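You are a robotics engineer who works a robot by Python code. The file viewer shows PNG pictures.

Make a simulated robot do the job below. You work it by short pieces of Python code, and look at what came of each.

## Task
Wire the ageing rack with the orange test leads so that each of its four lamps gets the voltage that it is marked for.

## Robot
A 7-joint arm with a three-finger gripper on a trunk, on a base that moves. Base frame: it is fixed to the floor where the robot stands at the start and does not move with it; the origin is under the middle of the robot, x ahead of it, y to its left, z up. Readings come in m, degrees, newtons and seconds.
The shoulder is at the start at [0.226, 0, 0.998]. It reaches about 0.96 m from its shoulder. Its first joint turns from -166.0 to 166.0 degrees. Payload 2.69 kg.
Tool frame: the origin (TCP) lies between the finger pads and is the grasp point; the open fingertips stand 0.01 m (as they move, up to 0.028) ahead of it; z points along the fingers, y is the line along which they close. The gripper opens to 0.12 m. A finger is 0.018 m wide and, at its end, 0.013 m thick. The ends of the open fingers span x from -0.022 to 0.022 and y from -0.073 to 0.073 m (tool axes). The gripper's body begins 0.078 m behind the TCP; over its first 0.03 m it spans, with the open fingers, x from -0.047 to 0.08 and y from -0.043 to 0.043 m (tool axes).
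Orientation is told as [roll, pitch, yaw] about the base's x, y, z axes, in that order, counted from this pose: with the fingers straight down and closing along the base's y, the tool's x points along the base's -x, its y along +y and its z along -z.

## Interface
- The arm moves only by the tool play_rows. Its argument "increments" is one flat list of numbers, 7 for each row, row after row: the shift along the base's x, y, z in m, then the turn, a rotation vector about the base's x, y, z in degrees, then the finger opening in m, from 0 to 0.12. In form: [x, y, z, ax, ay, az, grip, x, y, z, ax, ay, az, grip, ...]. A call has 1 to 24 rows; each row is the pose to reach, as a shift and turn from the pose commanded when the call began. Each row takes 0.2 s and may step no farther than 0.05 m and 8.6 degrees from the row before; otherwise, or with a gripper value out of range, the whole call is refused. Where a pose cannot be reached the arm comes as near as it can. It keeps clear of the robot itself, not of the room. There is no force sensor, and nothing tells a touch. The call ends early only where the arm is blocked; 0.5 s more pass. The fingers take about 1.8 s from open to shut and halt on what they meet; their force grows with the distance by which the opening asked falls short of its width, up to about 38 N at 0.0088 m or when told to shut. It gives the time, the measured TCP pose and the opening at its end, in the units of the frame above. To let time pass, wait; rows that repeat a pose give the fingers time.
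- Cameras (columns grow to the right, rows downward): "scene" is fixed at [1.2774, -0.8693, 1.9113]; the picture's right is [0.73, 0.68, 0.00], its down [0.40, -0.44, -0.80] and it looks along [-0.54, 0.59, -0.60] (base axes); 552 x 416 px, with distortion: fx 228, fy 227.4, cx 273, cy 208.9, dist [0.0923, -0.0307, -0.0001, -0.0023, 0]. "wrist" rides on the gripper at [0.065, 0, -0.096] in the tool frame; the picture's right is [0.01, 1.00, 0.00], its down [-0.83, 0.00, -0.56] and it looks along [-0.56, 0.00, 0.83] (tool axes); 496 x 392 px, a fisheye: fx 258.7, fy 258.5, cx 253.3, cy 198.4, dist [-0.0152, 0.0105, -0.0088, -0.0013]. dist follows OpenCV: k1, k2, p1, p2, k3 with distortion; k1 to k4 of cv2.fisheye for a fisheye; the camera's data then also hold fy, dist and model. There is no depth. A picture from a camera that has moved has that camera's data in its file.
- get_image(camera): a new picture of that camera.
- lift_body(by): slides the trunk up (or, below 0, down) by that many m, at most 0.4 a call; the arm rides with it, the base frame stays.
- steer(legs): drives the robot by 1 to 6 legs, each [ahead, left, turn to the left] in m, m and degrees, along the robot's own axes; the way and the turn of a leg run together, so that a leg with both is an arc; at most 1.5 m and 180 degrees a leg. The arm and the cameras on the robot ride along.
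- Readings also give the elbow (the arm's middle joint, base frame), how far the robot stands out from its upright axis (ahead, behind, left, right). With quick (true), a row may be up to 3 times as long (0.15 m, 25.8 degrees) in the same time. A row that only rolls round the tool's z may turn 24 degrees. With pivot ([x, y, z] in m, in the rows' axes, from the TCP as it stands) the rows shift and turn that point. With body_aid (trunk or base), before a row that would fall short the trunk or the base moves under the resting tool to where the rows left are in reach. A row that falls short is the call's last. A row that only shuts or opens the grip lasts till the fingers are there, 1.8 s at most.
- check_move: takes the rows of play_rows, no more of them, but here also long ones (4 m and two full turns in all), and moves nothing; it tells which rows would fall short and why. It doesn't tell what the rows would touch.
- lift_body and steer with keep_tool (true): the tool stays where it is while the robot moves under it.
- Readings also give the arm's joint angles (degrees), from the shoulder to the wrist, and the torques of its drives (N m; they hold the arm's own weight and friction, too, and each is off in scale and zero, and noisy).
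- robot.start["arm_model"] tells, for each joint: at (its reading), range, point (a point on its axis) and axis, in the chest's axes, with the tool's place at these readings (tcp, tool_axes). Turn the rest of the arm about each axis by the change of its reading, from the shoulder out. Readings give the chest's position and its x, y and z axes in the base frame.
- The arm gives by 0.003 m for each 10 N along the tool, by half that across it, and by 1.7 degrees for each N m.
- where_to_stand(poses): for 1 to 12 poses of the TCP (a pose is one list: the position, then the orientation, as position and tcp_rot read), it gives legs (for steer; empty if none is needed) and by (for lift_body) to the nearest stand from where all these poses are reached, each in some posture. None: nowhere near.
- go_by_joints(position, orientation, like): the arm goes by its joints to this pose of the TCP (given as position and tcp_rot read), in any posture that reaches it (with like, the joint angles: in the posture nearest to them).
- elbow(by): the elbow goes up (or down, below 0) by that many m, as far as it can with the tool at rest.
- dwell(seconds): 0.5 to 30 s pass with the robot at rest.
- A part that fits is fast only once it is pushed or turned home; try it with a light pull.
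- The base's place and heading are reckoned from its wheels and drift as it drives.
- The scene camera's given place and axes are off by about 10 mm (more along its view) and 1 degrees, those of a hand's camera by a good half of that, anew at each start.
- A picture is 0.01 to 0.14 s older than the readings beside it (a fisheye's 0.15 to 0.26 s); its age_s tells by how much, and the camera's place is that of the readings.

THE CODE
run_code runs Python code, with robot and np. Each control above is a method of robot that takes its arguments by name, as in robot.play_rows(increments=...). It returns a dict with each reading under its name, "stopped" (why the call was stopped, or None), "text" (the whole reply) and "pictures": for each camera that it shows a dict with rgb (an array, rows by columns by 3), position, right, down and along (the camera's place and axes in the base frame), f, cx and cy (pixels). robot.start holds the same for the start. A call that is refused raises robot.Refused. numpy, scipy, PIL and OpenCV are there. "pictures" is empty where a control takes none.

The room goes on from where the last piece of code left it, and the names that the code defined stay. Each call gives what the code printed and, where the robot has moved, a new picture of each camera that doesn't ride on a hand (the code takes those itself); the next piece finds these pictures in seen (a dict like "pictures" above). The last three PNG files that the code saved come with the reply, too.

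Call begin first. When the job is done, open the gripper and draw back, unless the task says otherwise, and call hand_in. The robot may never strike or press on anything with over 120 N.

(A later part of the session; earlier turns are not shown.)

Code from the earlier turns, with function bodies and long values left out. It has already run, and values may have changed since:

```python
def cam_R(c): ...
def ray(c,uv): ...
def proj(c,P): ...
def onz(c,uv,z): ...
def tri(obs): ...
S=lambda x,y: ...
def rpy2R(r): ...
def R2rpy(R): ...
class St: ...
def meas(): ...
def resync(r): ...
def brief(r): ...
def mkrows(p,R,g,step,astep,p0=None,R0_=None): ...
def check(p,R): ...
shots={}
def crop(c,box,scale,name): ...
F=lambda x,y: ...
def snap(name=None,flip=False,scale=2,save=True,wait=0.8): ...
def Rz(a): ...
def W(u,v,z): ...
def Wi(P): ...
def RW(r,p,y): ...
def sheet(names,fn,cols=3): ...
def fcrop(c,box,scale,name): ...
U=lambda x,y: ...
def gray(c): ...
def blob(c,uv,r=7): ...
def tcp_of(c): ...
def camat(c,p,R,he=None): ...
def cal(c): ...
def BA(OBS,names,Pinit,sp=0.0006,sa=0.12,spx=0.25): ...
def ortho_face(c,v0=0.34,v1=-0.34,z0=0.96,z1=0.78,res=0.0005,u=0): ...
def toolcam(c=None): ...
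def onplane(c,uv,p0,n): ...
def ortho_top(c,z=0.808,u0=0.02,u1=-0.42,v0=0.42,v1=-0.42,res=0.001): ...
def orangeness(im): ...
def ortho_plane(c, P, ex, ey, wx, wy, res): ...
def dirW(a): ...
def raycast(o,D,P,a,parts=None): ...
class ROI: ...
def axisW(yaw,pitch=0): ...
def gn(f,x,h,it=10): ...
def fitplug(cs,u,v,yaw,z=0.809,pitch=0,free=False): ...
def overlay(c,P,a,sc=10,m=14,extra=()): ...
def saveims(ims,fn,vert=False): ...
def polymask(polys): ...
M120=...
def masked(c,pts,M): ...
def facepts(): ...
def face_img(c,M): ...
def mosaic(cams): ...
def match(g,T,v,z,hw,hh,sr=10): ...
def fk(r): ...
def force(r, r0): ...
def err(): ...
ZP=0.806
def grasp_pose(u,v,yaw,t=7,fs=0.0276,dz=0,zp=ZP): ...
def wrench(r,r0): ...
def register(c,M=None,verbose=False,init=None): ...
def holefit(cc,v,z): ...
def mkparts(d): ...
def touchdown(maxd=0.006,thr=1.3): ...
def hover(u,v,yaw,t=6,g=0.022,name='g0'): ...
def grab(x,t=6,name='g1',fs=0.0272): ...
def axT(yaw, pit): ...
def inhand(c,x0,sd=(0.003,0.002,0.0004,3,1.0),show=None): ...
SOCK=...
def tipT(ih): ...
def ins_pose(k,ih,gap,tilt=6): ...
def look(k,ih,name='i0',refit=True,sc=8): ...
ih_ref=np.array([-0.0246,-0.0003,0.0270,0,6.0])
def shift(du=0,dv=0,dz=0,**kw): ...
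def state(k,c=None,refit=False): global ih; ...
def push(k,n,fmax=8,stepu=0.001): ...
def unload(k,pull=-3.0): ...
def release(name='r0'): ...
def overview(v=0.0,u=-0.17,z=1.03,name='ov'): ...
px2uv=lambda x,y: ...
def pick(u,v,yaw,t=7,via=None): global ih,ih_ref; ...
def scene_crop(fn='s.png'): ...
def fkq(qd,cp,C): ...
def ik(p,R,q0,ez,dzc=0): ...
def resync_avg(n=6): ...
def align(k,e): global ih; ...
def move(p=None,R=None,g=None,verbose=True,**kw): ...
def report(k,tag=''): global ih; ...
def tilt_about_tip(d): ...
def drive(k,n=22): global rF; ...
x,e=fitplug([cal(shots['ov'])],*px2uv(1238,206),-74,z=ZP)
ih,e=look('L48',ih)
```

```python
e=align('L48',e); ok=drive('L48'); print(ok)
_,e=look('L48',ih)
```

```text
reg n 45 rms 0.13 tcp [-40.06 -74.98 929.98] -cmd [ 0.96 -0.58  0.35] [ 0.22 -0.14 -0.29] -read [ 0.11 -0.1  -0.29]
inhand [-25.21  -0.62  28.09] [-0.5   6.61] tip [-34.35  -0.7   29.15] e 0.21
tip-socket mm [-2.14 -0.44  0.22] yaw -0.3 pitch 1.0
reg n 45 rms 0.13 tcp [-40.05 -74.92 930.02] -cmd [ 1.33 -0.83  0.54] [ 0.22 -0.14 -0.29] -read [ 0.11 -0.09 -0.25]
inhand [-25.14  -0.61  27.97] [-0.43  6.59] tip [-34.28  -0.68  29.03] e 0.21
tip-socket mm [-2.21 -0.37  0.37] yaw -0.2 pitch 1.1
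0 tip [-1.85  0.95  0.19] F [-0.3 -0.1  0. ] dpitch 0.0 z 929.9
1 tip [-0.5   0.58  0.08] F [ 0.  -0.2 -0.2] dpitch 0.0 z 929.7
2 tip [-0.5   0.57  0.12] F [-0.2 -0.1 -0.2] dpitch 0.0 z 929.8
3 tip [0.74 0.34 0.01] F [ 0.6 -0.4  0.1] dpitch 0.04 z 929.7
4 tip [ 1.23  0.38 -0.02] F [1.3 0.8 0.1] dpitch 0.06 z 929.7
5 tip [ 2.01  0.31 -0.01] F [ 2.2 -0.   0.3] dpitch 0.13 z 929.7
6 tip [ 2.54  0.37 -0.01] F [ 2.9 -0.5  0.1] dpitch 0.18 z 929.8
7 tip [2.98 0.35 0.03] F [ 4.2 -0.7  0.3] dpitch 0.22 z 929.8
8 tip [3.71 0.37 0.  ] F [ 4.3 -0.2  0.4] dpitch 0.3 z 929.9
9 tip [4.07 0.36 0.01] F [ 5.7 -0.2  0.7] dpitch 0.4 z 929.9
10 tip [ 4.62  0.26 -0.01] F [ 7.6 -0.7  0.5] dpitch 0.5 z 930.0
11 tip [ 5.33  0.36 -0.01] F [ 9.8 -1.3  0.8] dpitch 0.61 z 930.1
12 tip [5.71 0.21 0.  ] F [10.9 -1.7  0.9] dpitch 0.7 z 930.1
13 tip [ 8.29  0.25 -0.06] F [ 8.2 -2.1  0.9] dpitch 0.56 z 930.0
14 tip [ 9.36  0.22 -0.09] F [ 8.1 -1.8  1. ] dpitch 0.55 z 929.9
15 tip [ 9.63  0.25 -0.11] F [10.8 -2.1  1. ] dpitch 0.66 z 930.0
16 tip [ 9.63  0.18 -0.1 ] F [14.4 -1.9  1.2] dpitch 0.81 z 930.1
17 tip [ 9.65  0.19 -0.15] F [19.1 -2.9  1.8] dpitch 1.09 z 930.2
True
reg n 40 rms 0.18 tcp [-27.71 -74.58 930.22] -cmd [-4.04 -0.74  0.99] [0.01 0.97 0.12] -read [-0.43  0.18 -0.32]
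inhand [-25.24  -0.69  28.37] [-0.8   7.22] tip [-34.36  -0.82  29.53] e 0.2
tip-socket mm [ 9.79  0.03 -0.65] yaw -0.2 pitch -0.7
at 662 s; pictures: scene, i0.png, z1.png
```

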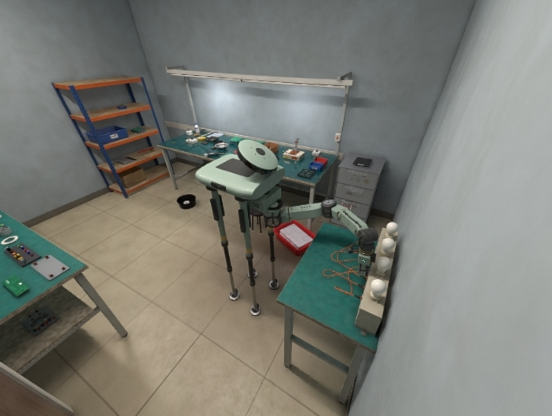

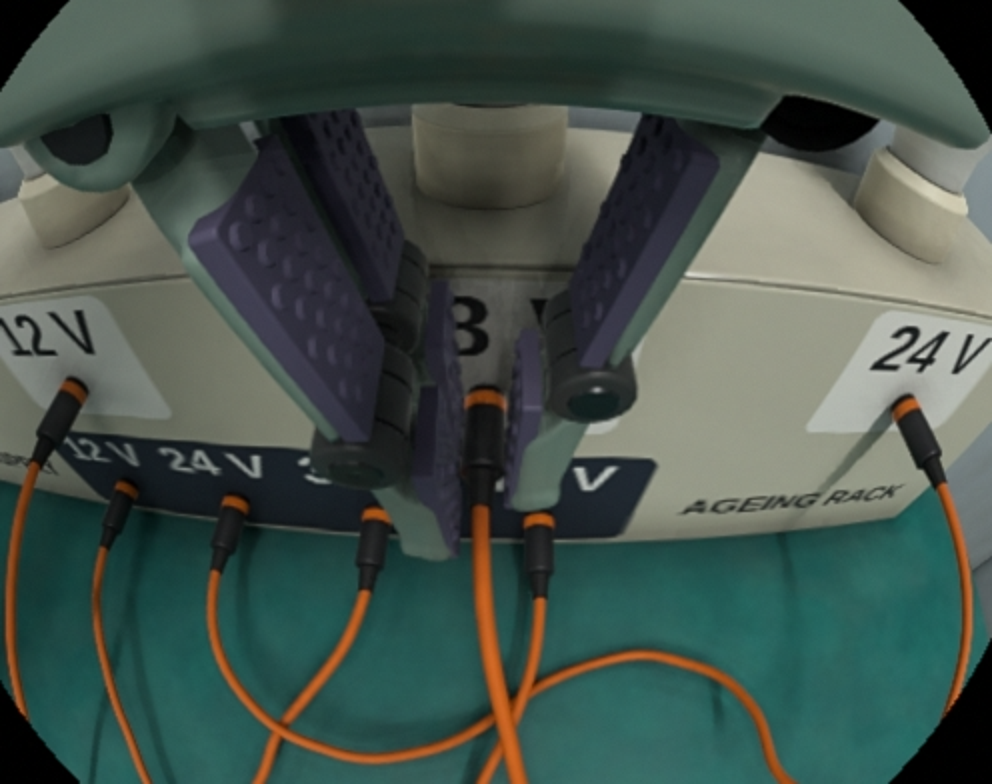

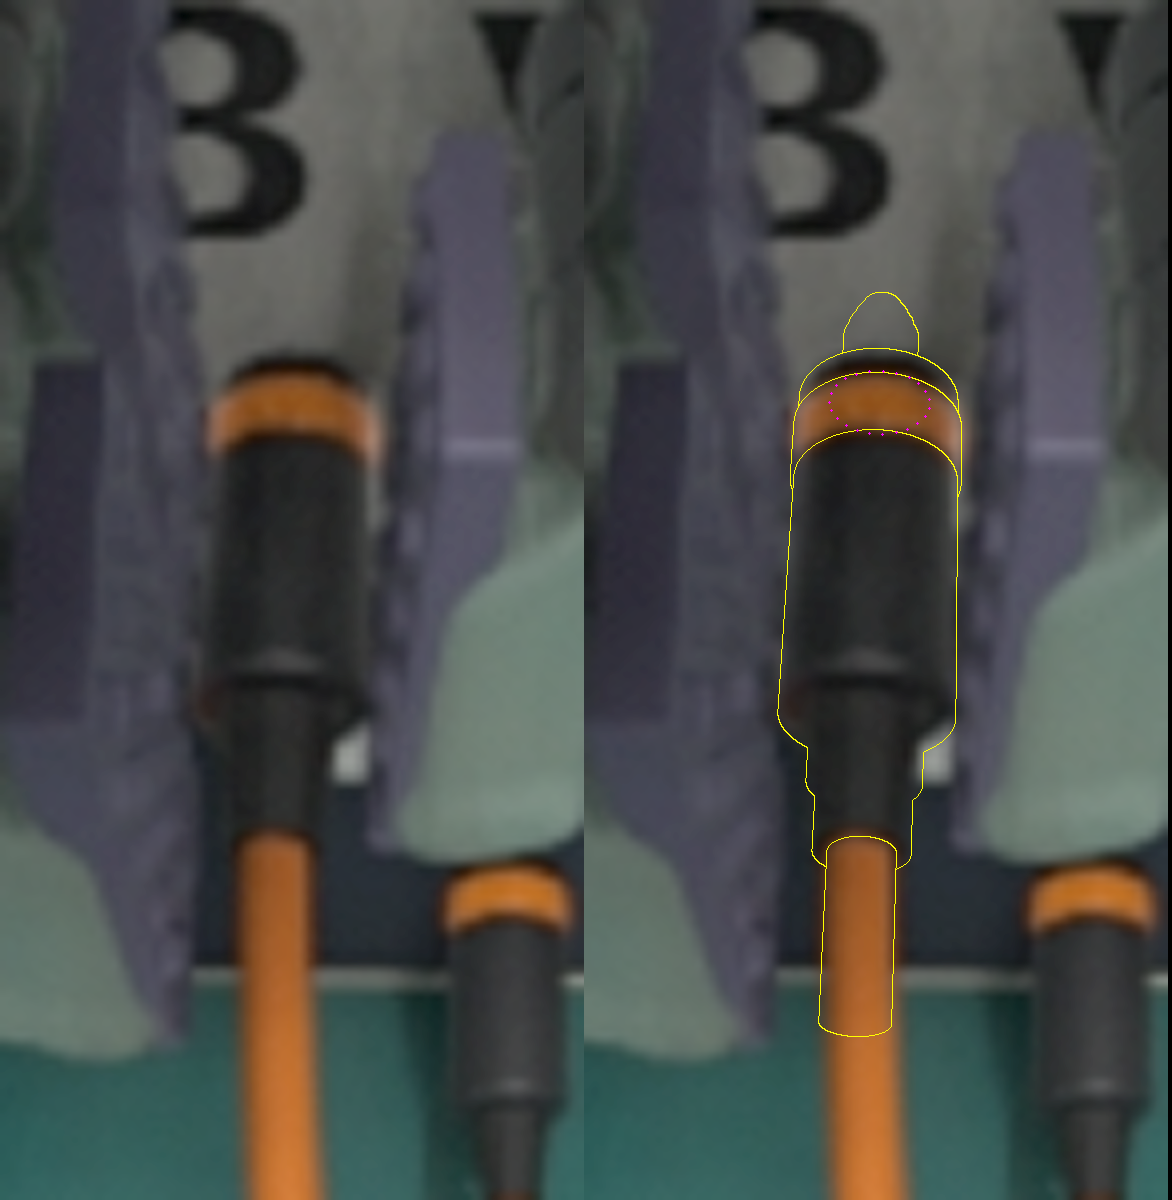

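```python
unload('L48',pull=-2.0); c=release()
move(W(-0.12,-0.075,1.0),g=0.12,verbose=False)
for i,v in enumerate([-0.19,-0.05,0.06,0.19]):
    move(W(-0.105,v,0.985),RW(0,0,0),verbose=False); snap('v%d'%i,save=False,wait=1.0)
sheet(['v0','v1','v2','v3'],'sh1.png',2)
regs={n:register(shots[n],M=M120,verbose=True) for n in ['v0','v1','v2','v3']}
ims=[]
for k,n in [('L24','v0'),('L48','v1'),('L12','v2'),('L36','v3'),('S48','v1'),('S36','v1'),('S24','v2'),('S12','v2')]:
    cc=regs[n]; v,z=SOCK[k]; r=ROI(cc,W(0,v,z),axisW(0),m=2,s0=-0.016,s1=0.004); Y=np.clip(r.im[...,0]-r.im[...,2]-25,0,None)
    def f(y):
        C=r.cover(W(y[0],v+y[1],z),axisW(0))[...,3][r.mask]; yy=Y[r.mask]; return C*(C@yy)/(C@C)-yy
    y,e=gn(f,[0,0],[2e-4,2e-4]); print(k,'shoulder u, dv (mm)',np.round(y*1000,2))
    im=overlay(cc,W(0,v,z),axisW(0),sc=6,m=5); ims.append(im[:,im.shape[1]//2:])
saveims(ims,'z1.png')
```

```text
back 0 tip [ 9.66  0.21 -0.11] F [14.8 -2.1  0.2]
back 1 tip [ 9.66  0.24 -0.13] F [11.9 -2.3  1.3]
back 2 tip [ 9.66  0.18 -0.11] F [ 7.2 -1.3  1.5]
back 3 tip [ 9.66  0.16 -0.07] F [ 4.6 -1.2  1.2]
back 4 tip [ 9.66  0.14 -0.06] F [2.6 0.3 0.8]
back 5 tip [ 9.67  0.11 -0.04] F [-0.3  0.3  0.8]
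back 6 tip [ 9.67  0.12 -0.05] F [-0.3  0.4  0.8]
back 7 tip [ 9.65  0.17 -0.05] F [-4.4  1.6  0.7]
rest tip [ 9.65  0.13 -0.04] F [-0.8  0.3  2.5]
reg n 32 rms 0.16 tcp [-105.32 -190.15  985.46] -cmd [-0.32 -0.15  0.46] [0.05 0.1  0.07] -read [-0.13  0.11  0.07]
reg n 35 rms 0.13 tcp [-101.9   -51.59  985.51] -cmd [ 3.1  -1.59  0.51] [-0.03  0.15  0.07] -read [-0.3  -0.56 -0.38]
reg n 41 rms 0.15 tcp [-103.55   58.89  985.7 ] -cmd [ 1.45 -1.11  0.7 ] [-0.02  0.08  0.02] -read [-0.33 -0.4   0.02]
reg n 35 rms 0.15 tcp [-104.92  190.11  985.83] -cmd [0.08 0.11 0.83] [-0.05  0.15  0.06] -read [-0.94 -0.42  0.28]
L24 shoulder u, dv (mm) [ 0.18 -0.23]
L48 shoulder u, dv (mm) [ 0.14 -0.08]
L12 shoulder u, dv (mm) [ 0.08 -0.27]
L36 shoulder u, dv (mm) [-0.32  0.05]
S48 shoulder u, dv (mm) [-0.01  0.17]
S36 shoulder u, dv (mm) [0.04 0.22]
S24 shoulder u, dv (mm) [ 0.02 -0.3 ]
S12 shoulder u, dv (mm) [ 0.13 -0.07]
at 684 s; pictures: scene, r0.png, sh1.png, z1.png
```

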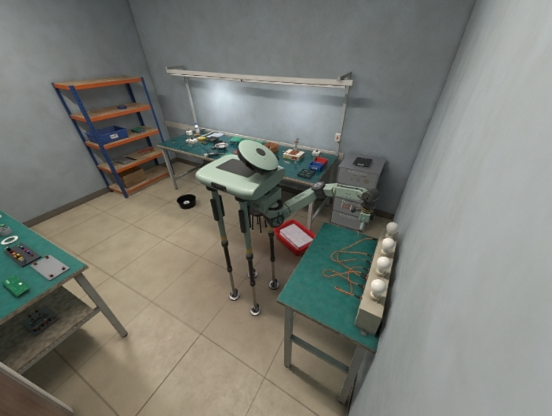

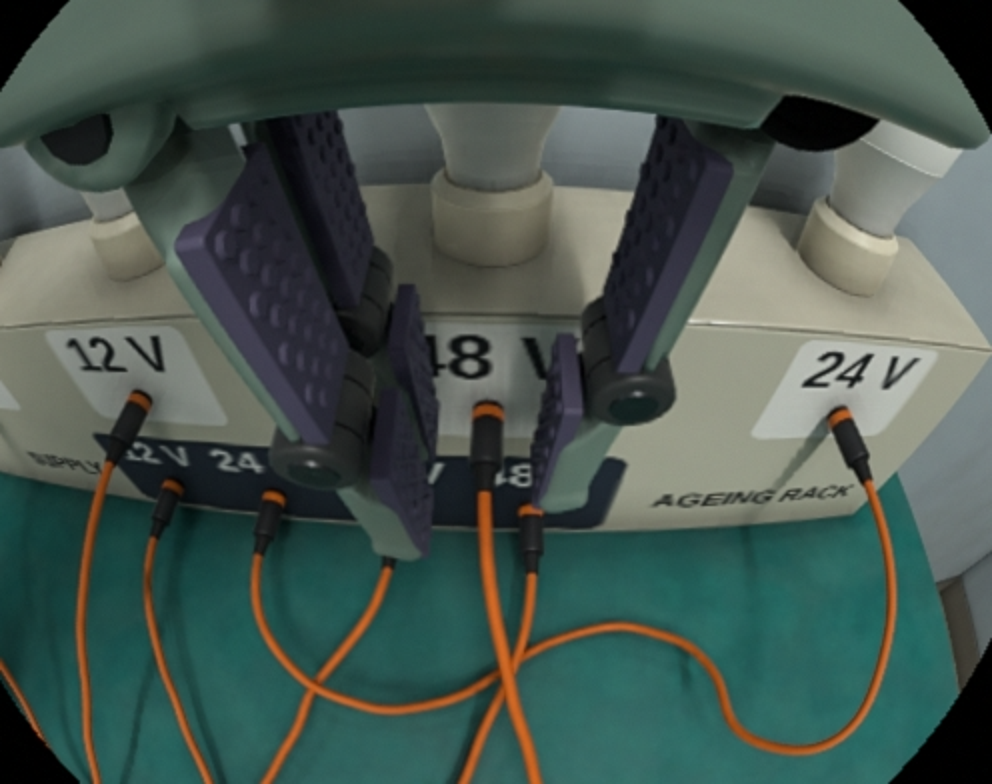

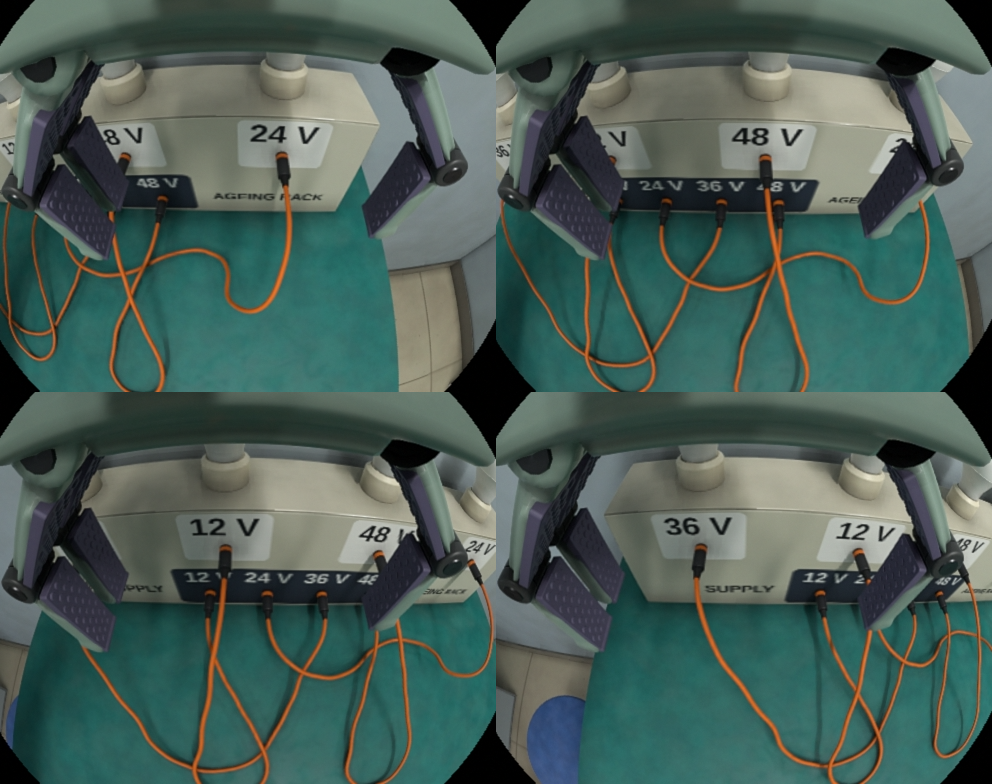

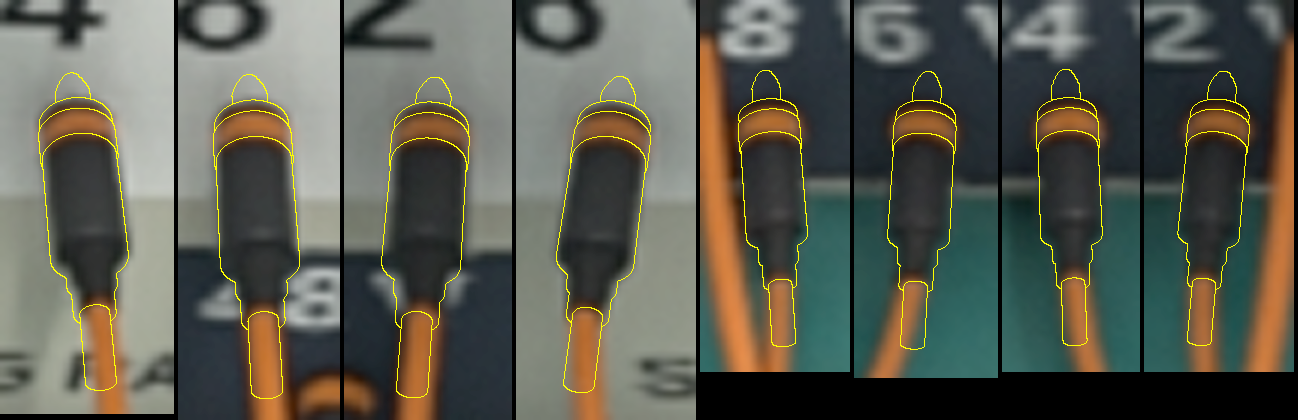

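```python
move(W(-0.22,0.08,1.04),RW(0,-8,0),g=0.12,verbose=False)
move(W(-0.36,0.0,1.06),RW(0,-8,0),g=0.12)
c=snap('fin',flip=True,wait=5.0); fcrop(c,(110,50,390,290),5,'z1'); scene_crop()
```

```text
t 687.0 pos [0.7517, 0.0253, 1.0607] rot [0.3, -8.0, 12.5] open 0.1196 stop None q [-73.2, 115.1, 43.0, 126.3, -131.9, -104.5, -72.9]
at 692 s; pictures: scene, fin.png, z1.png, s.png
```

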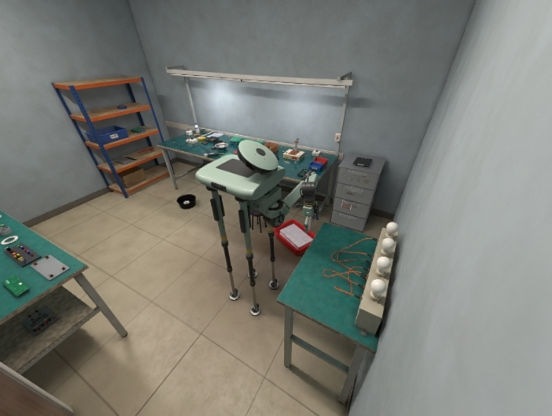

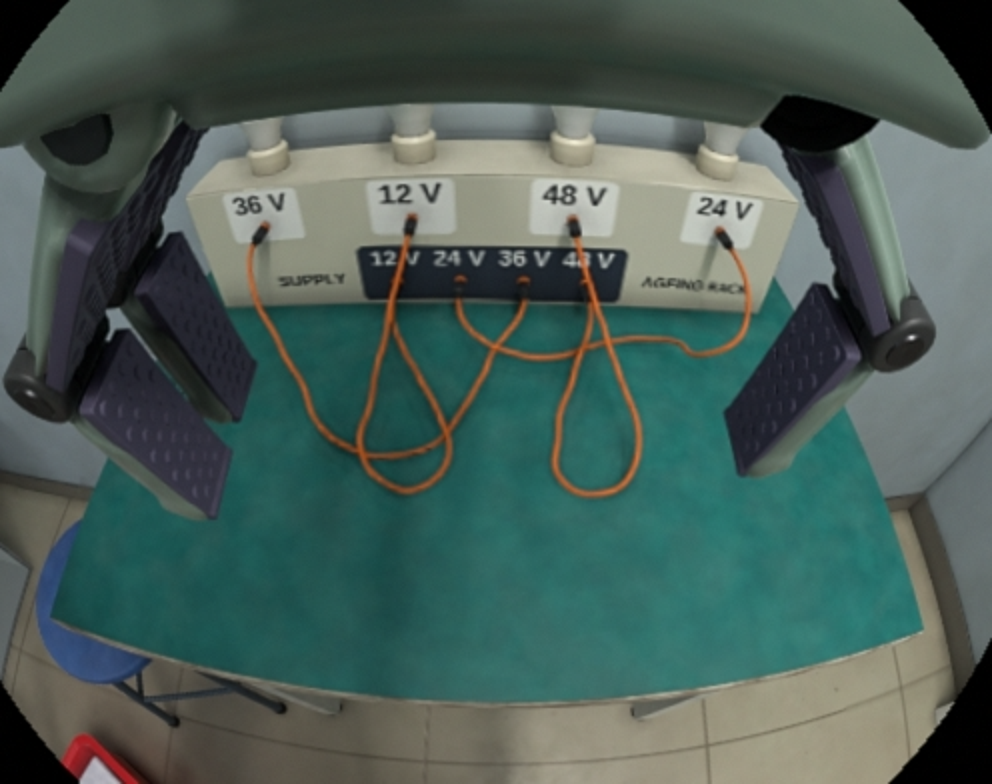

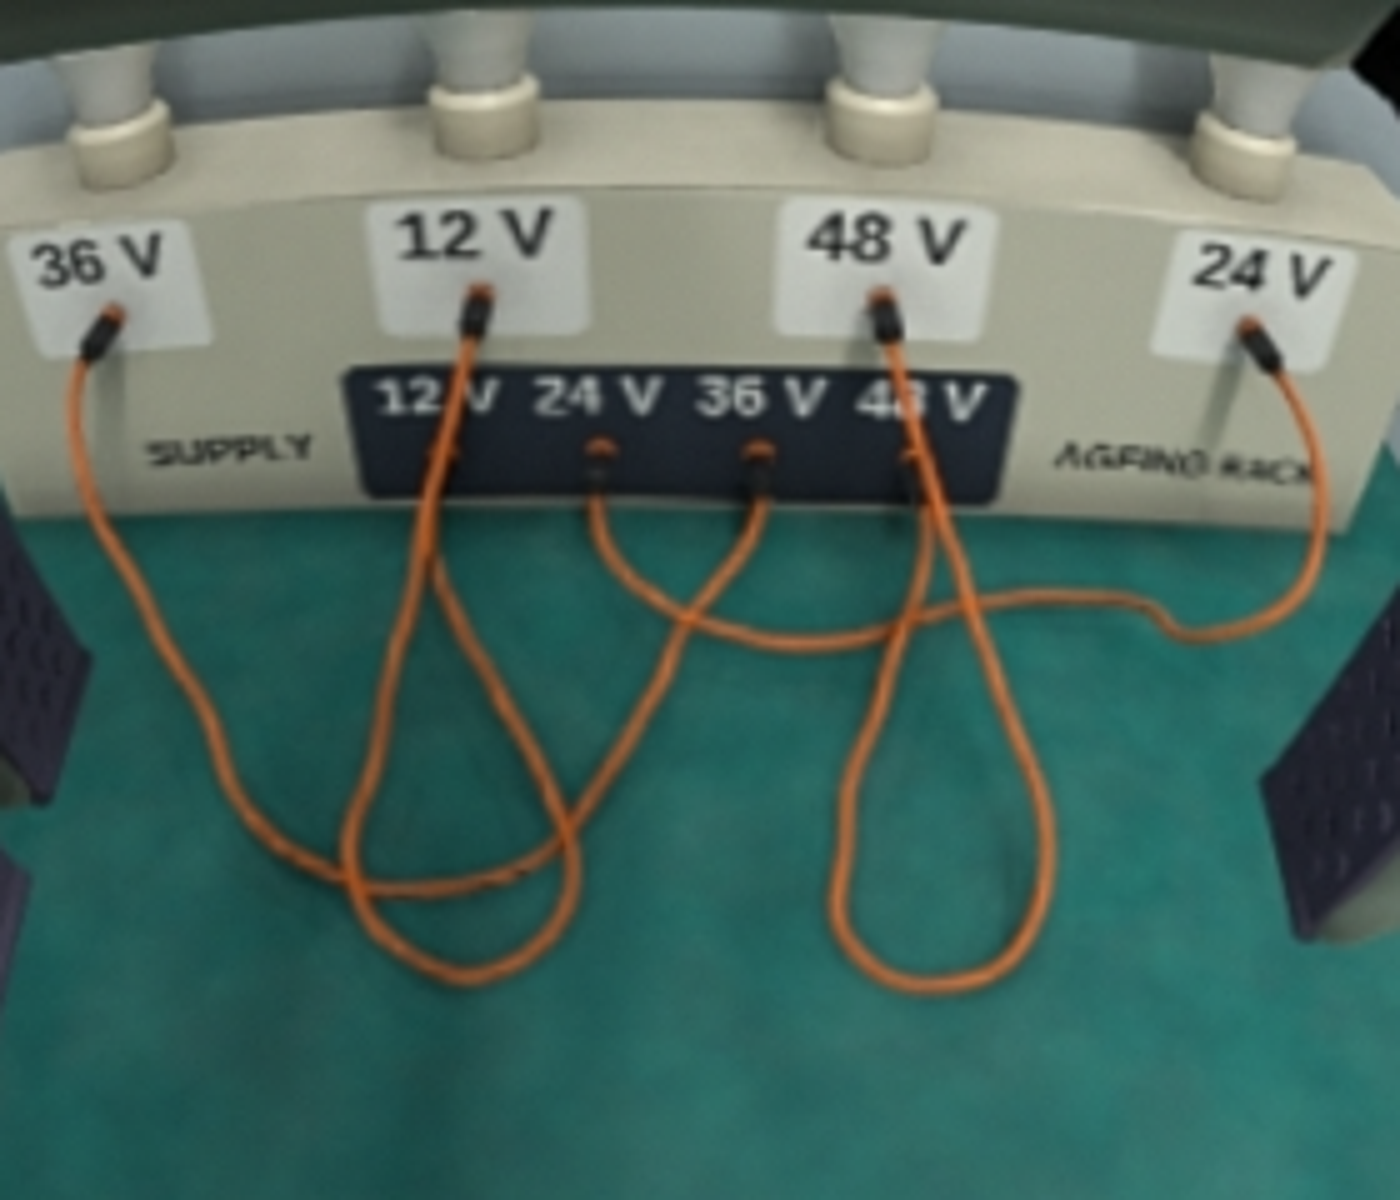

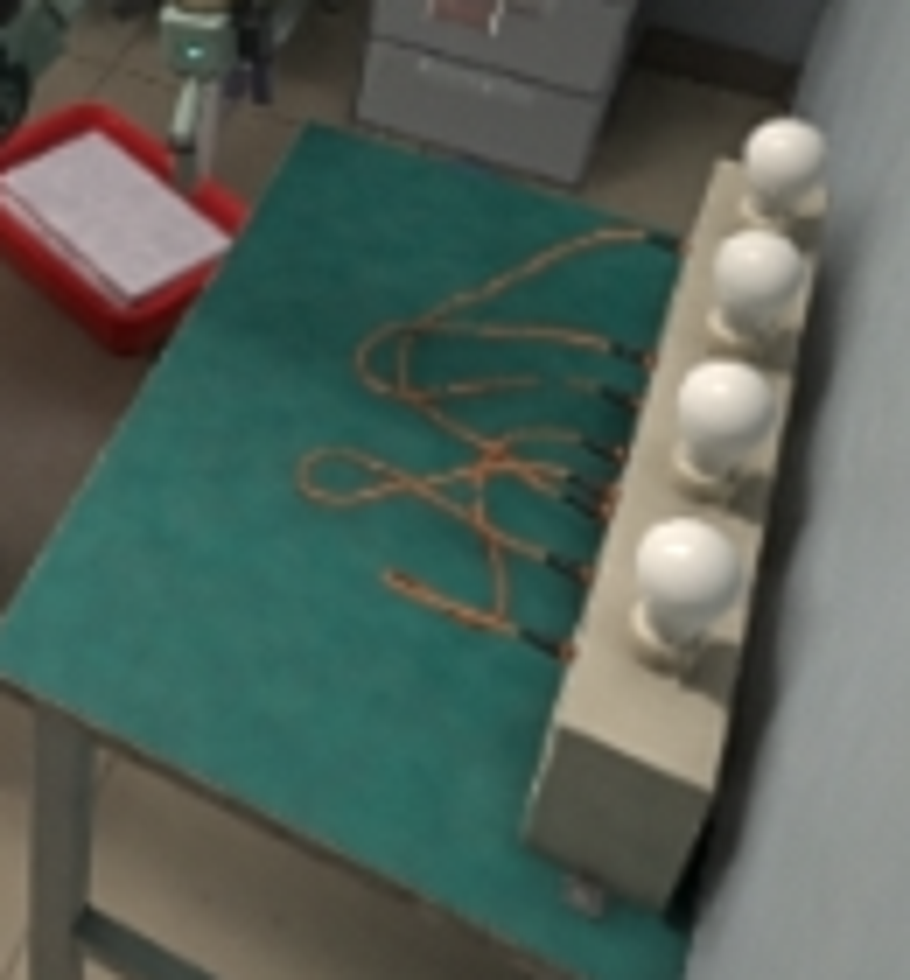

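Request:
hand_in()

```text
Handed in.
```

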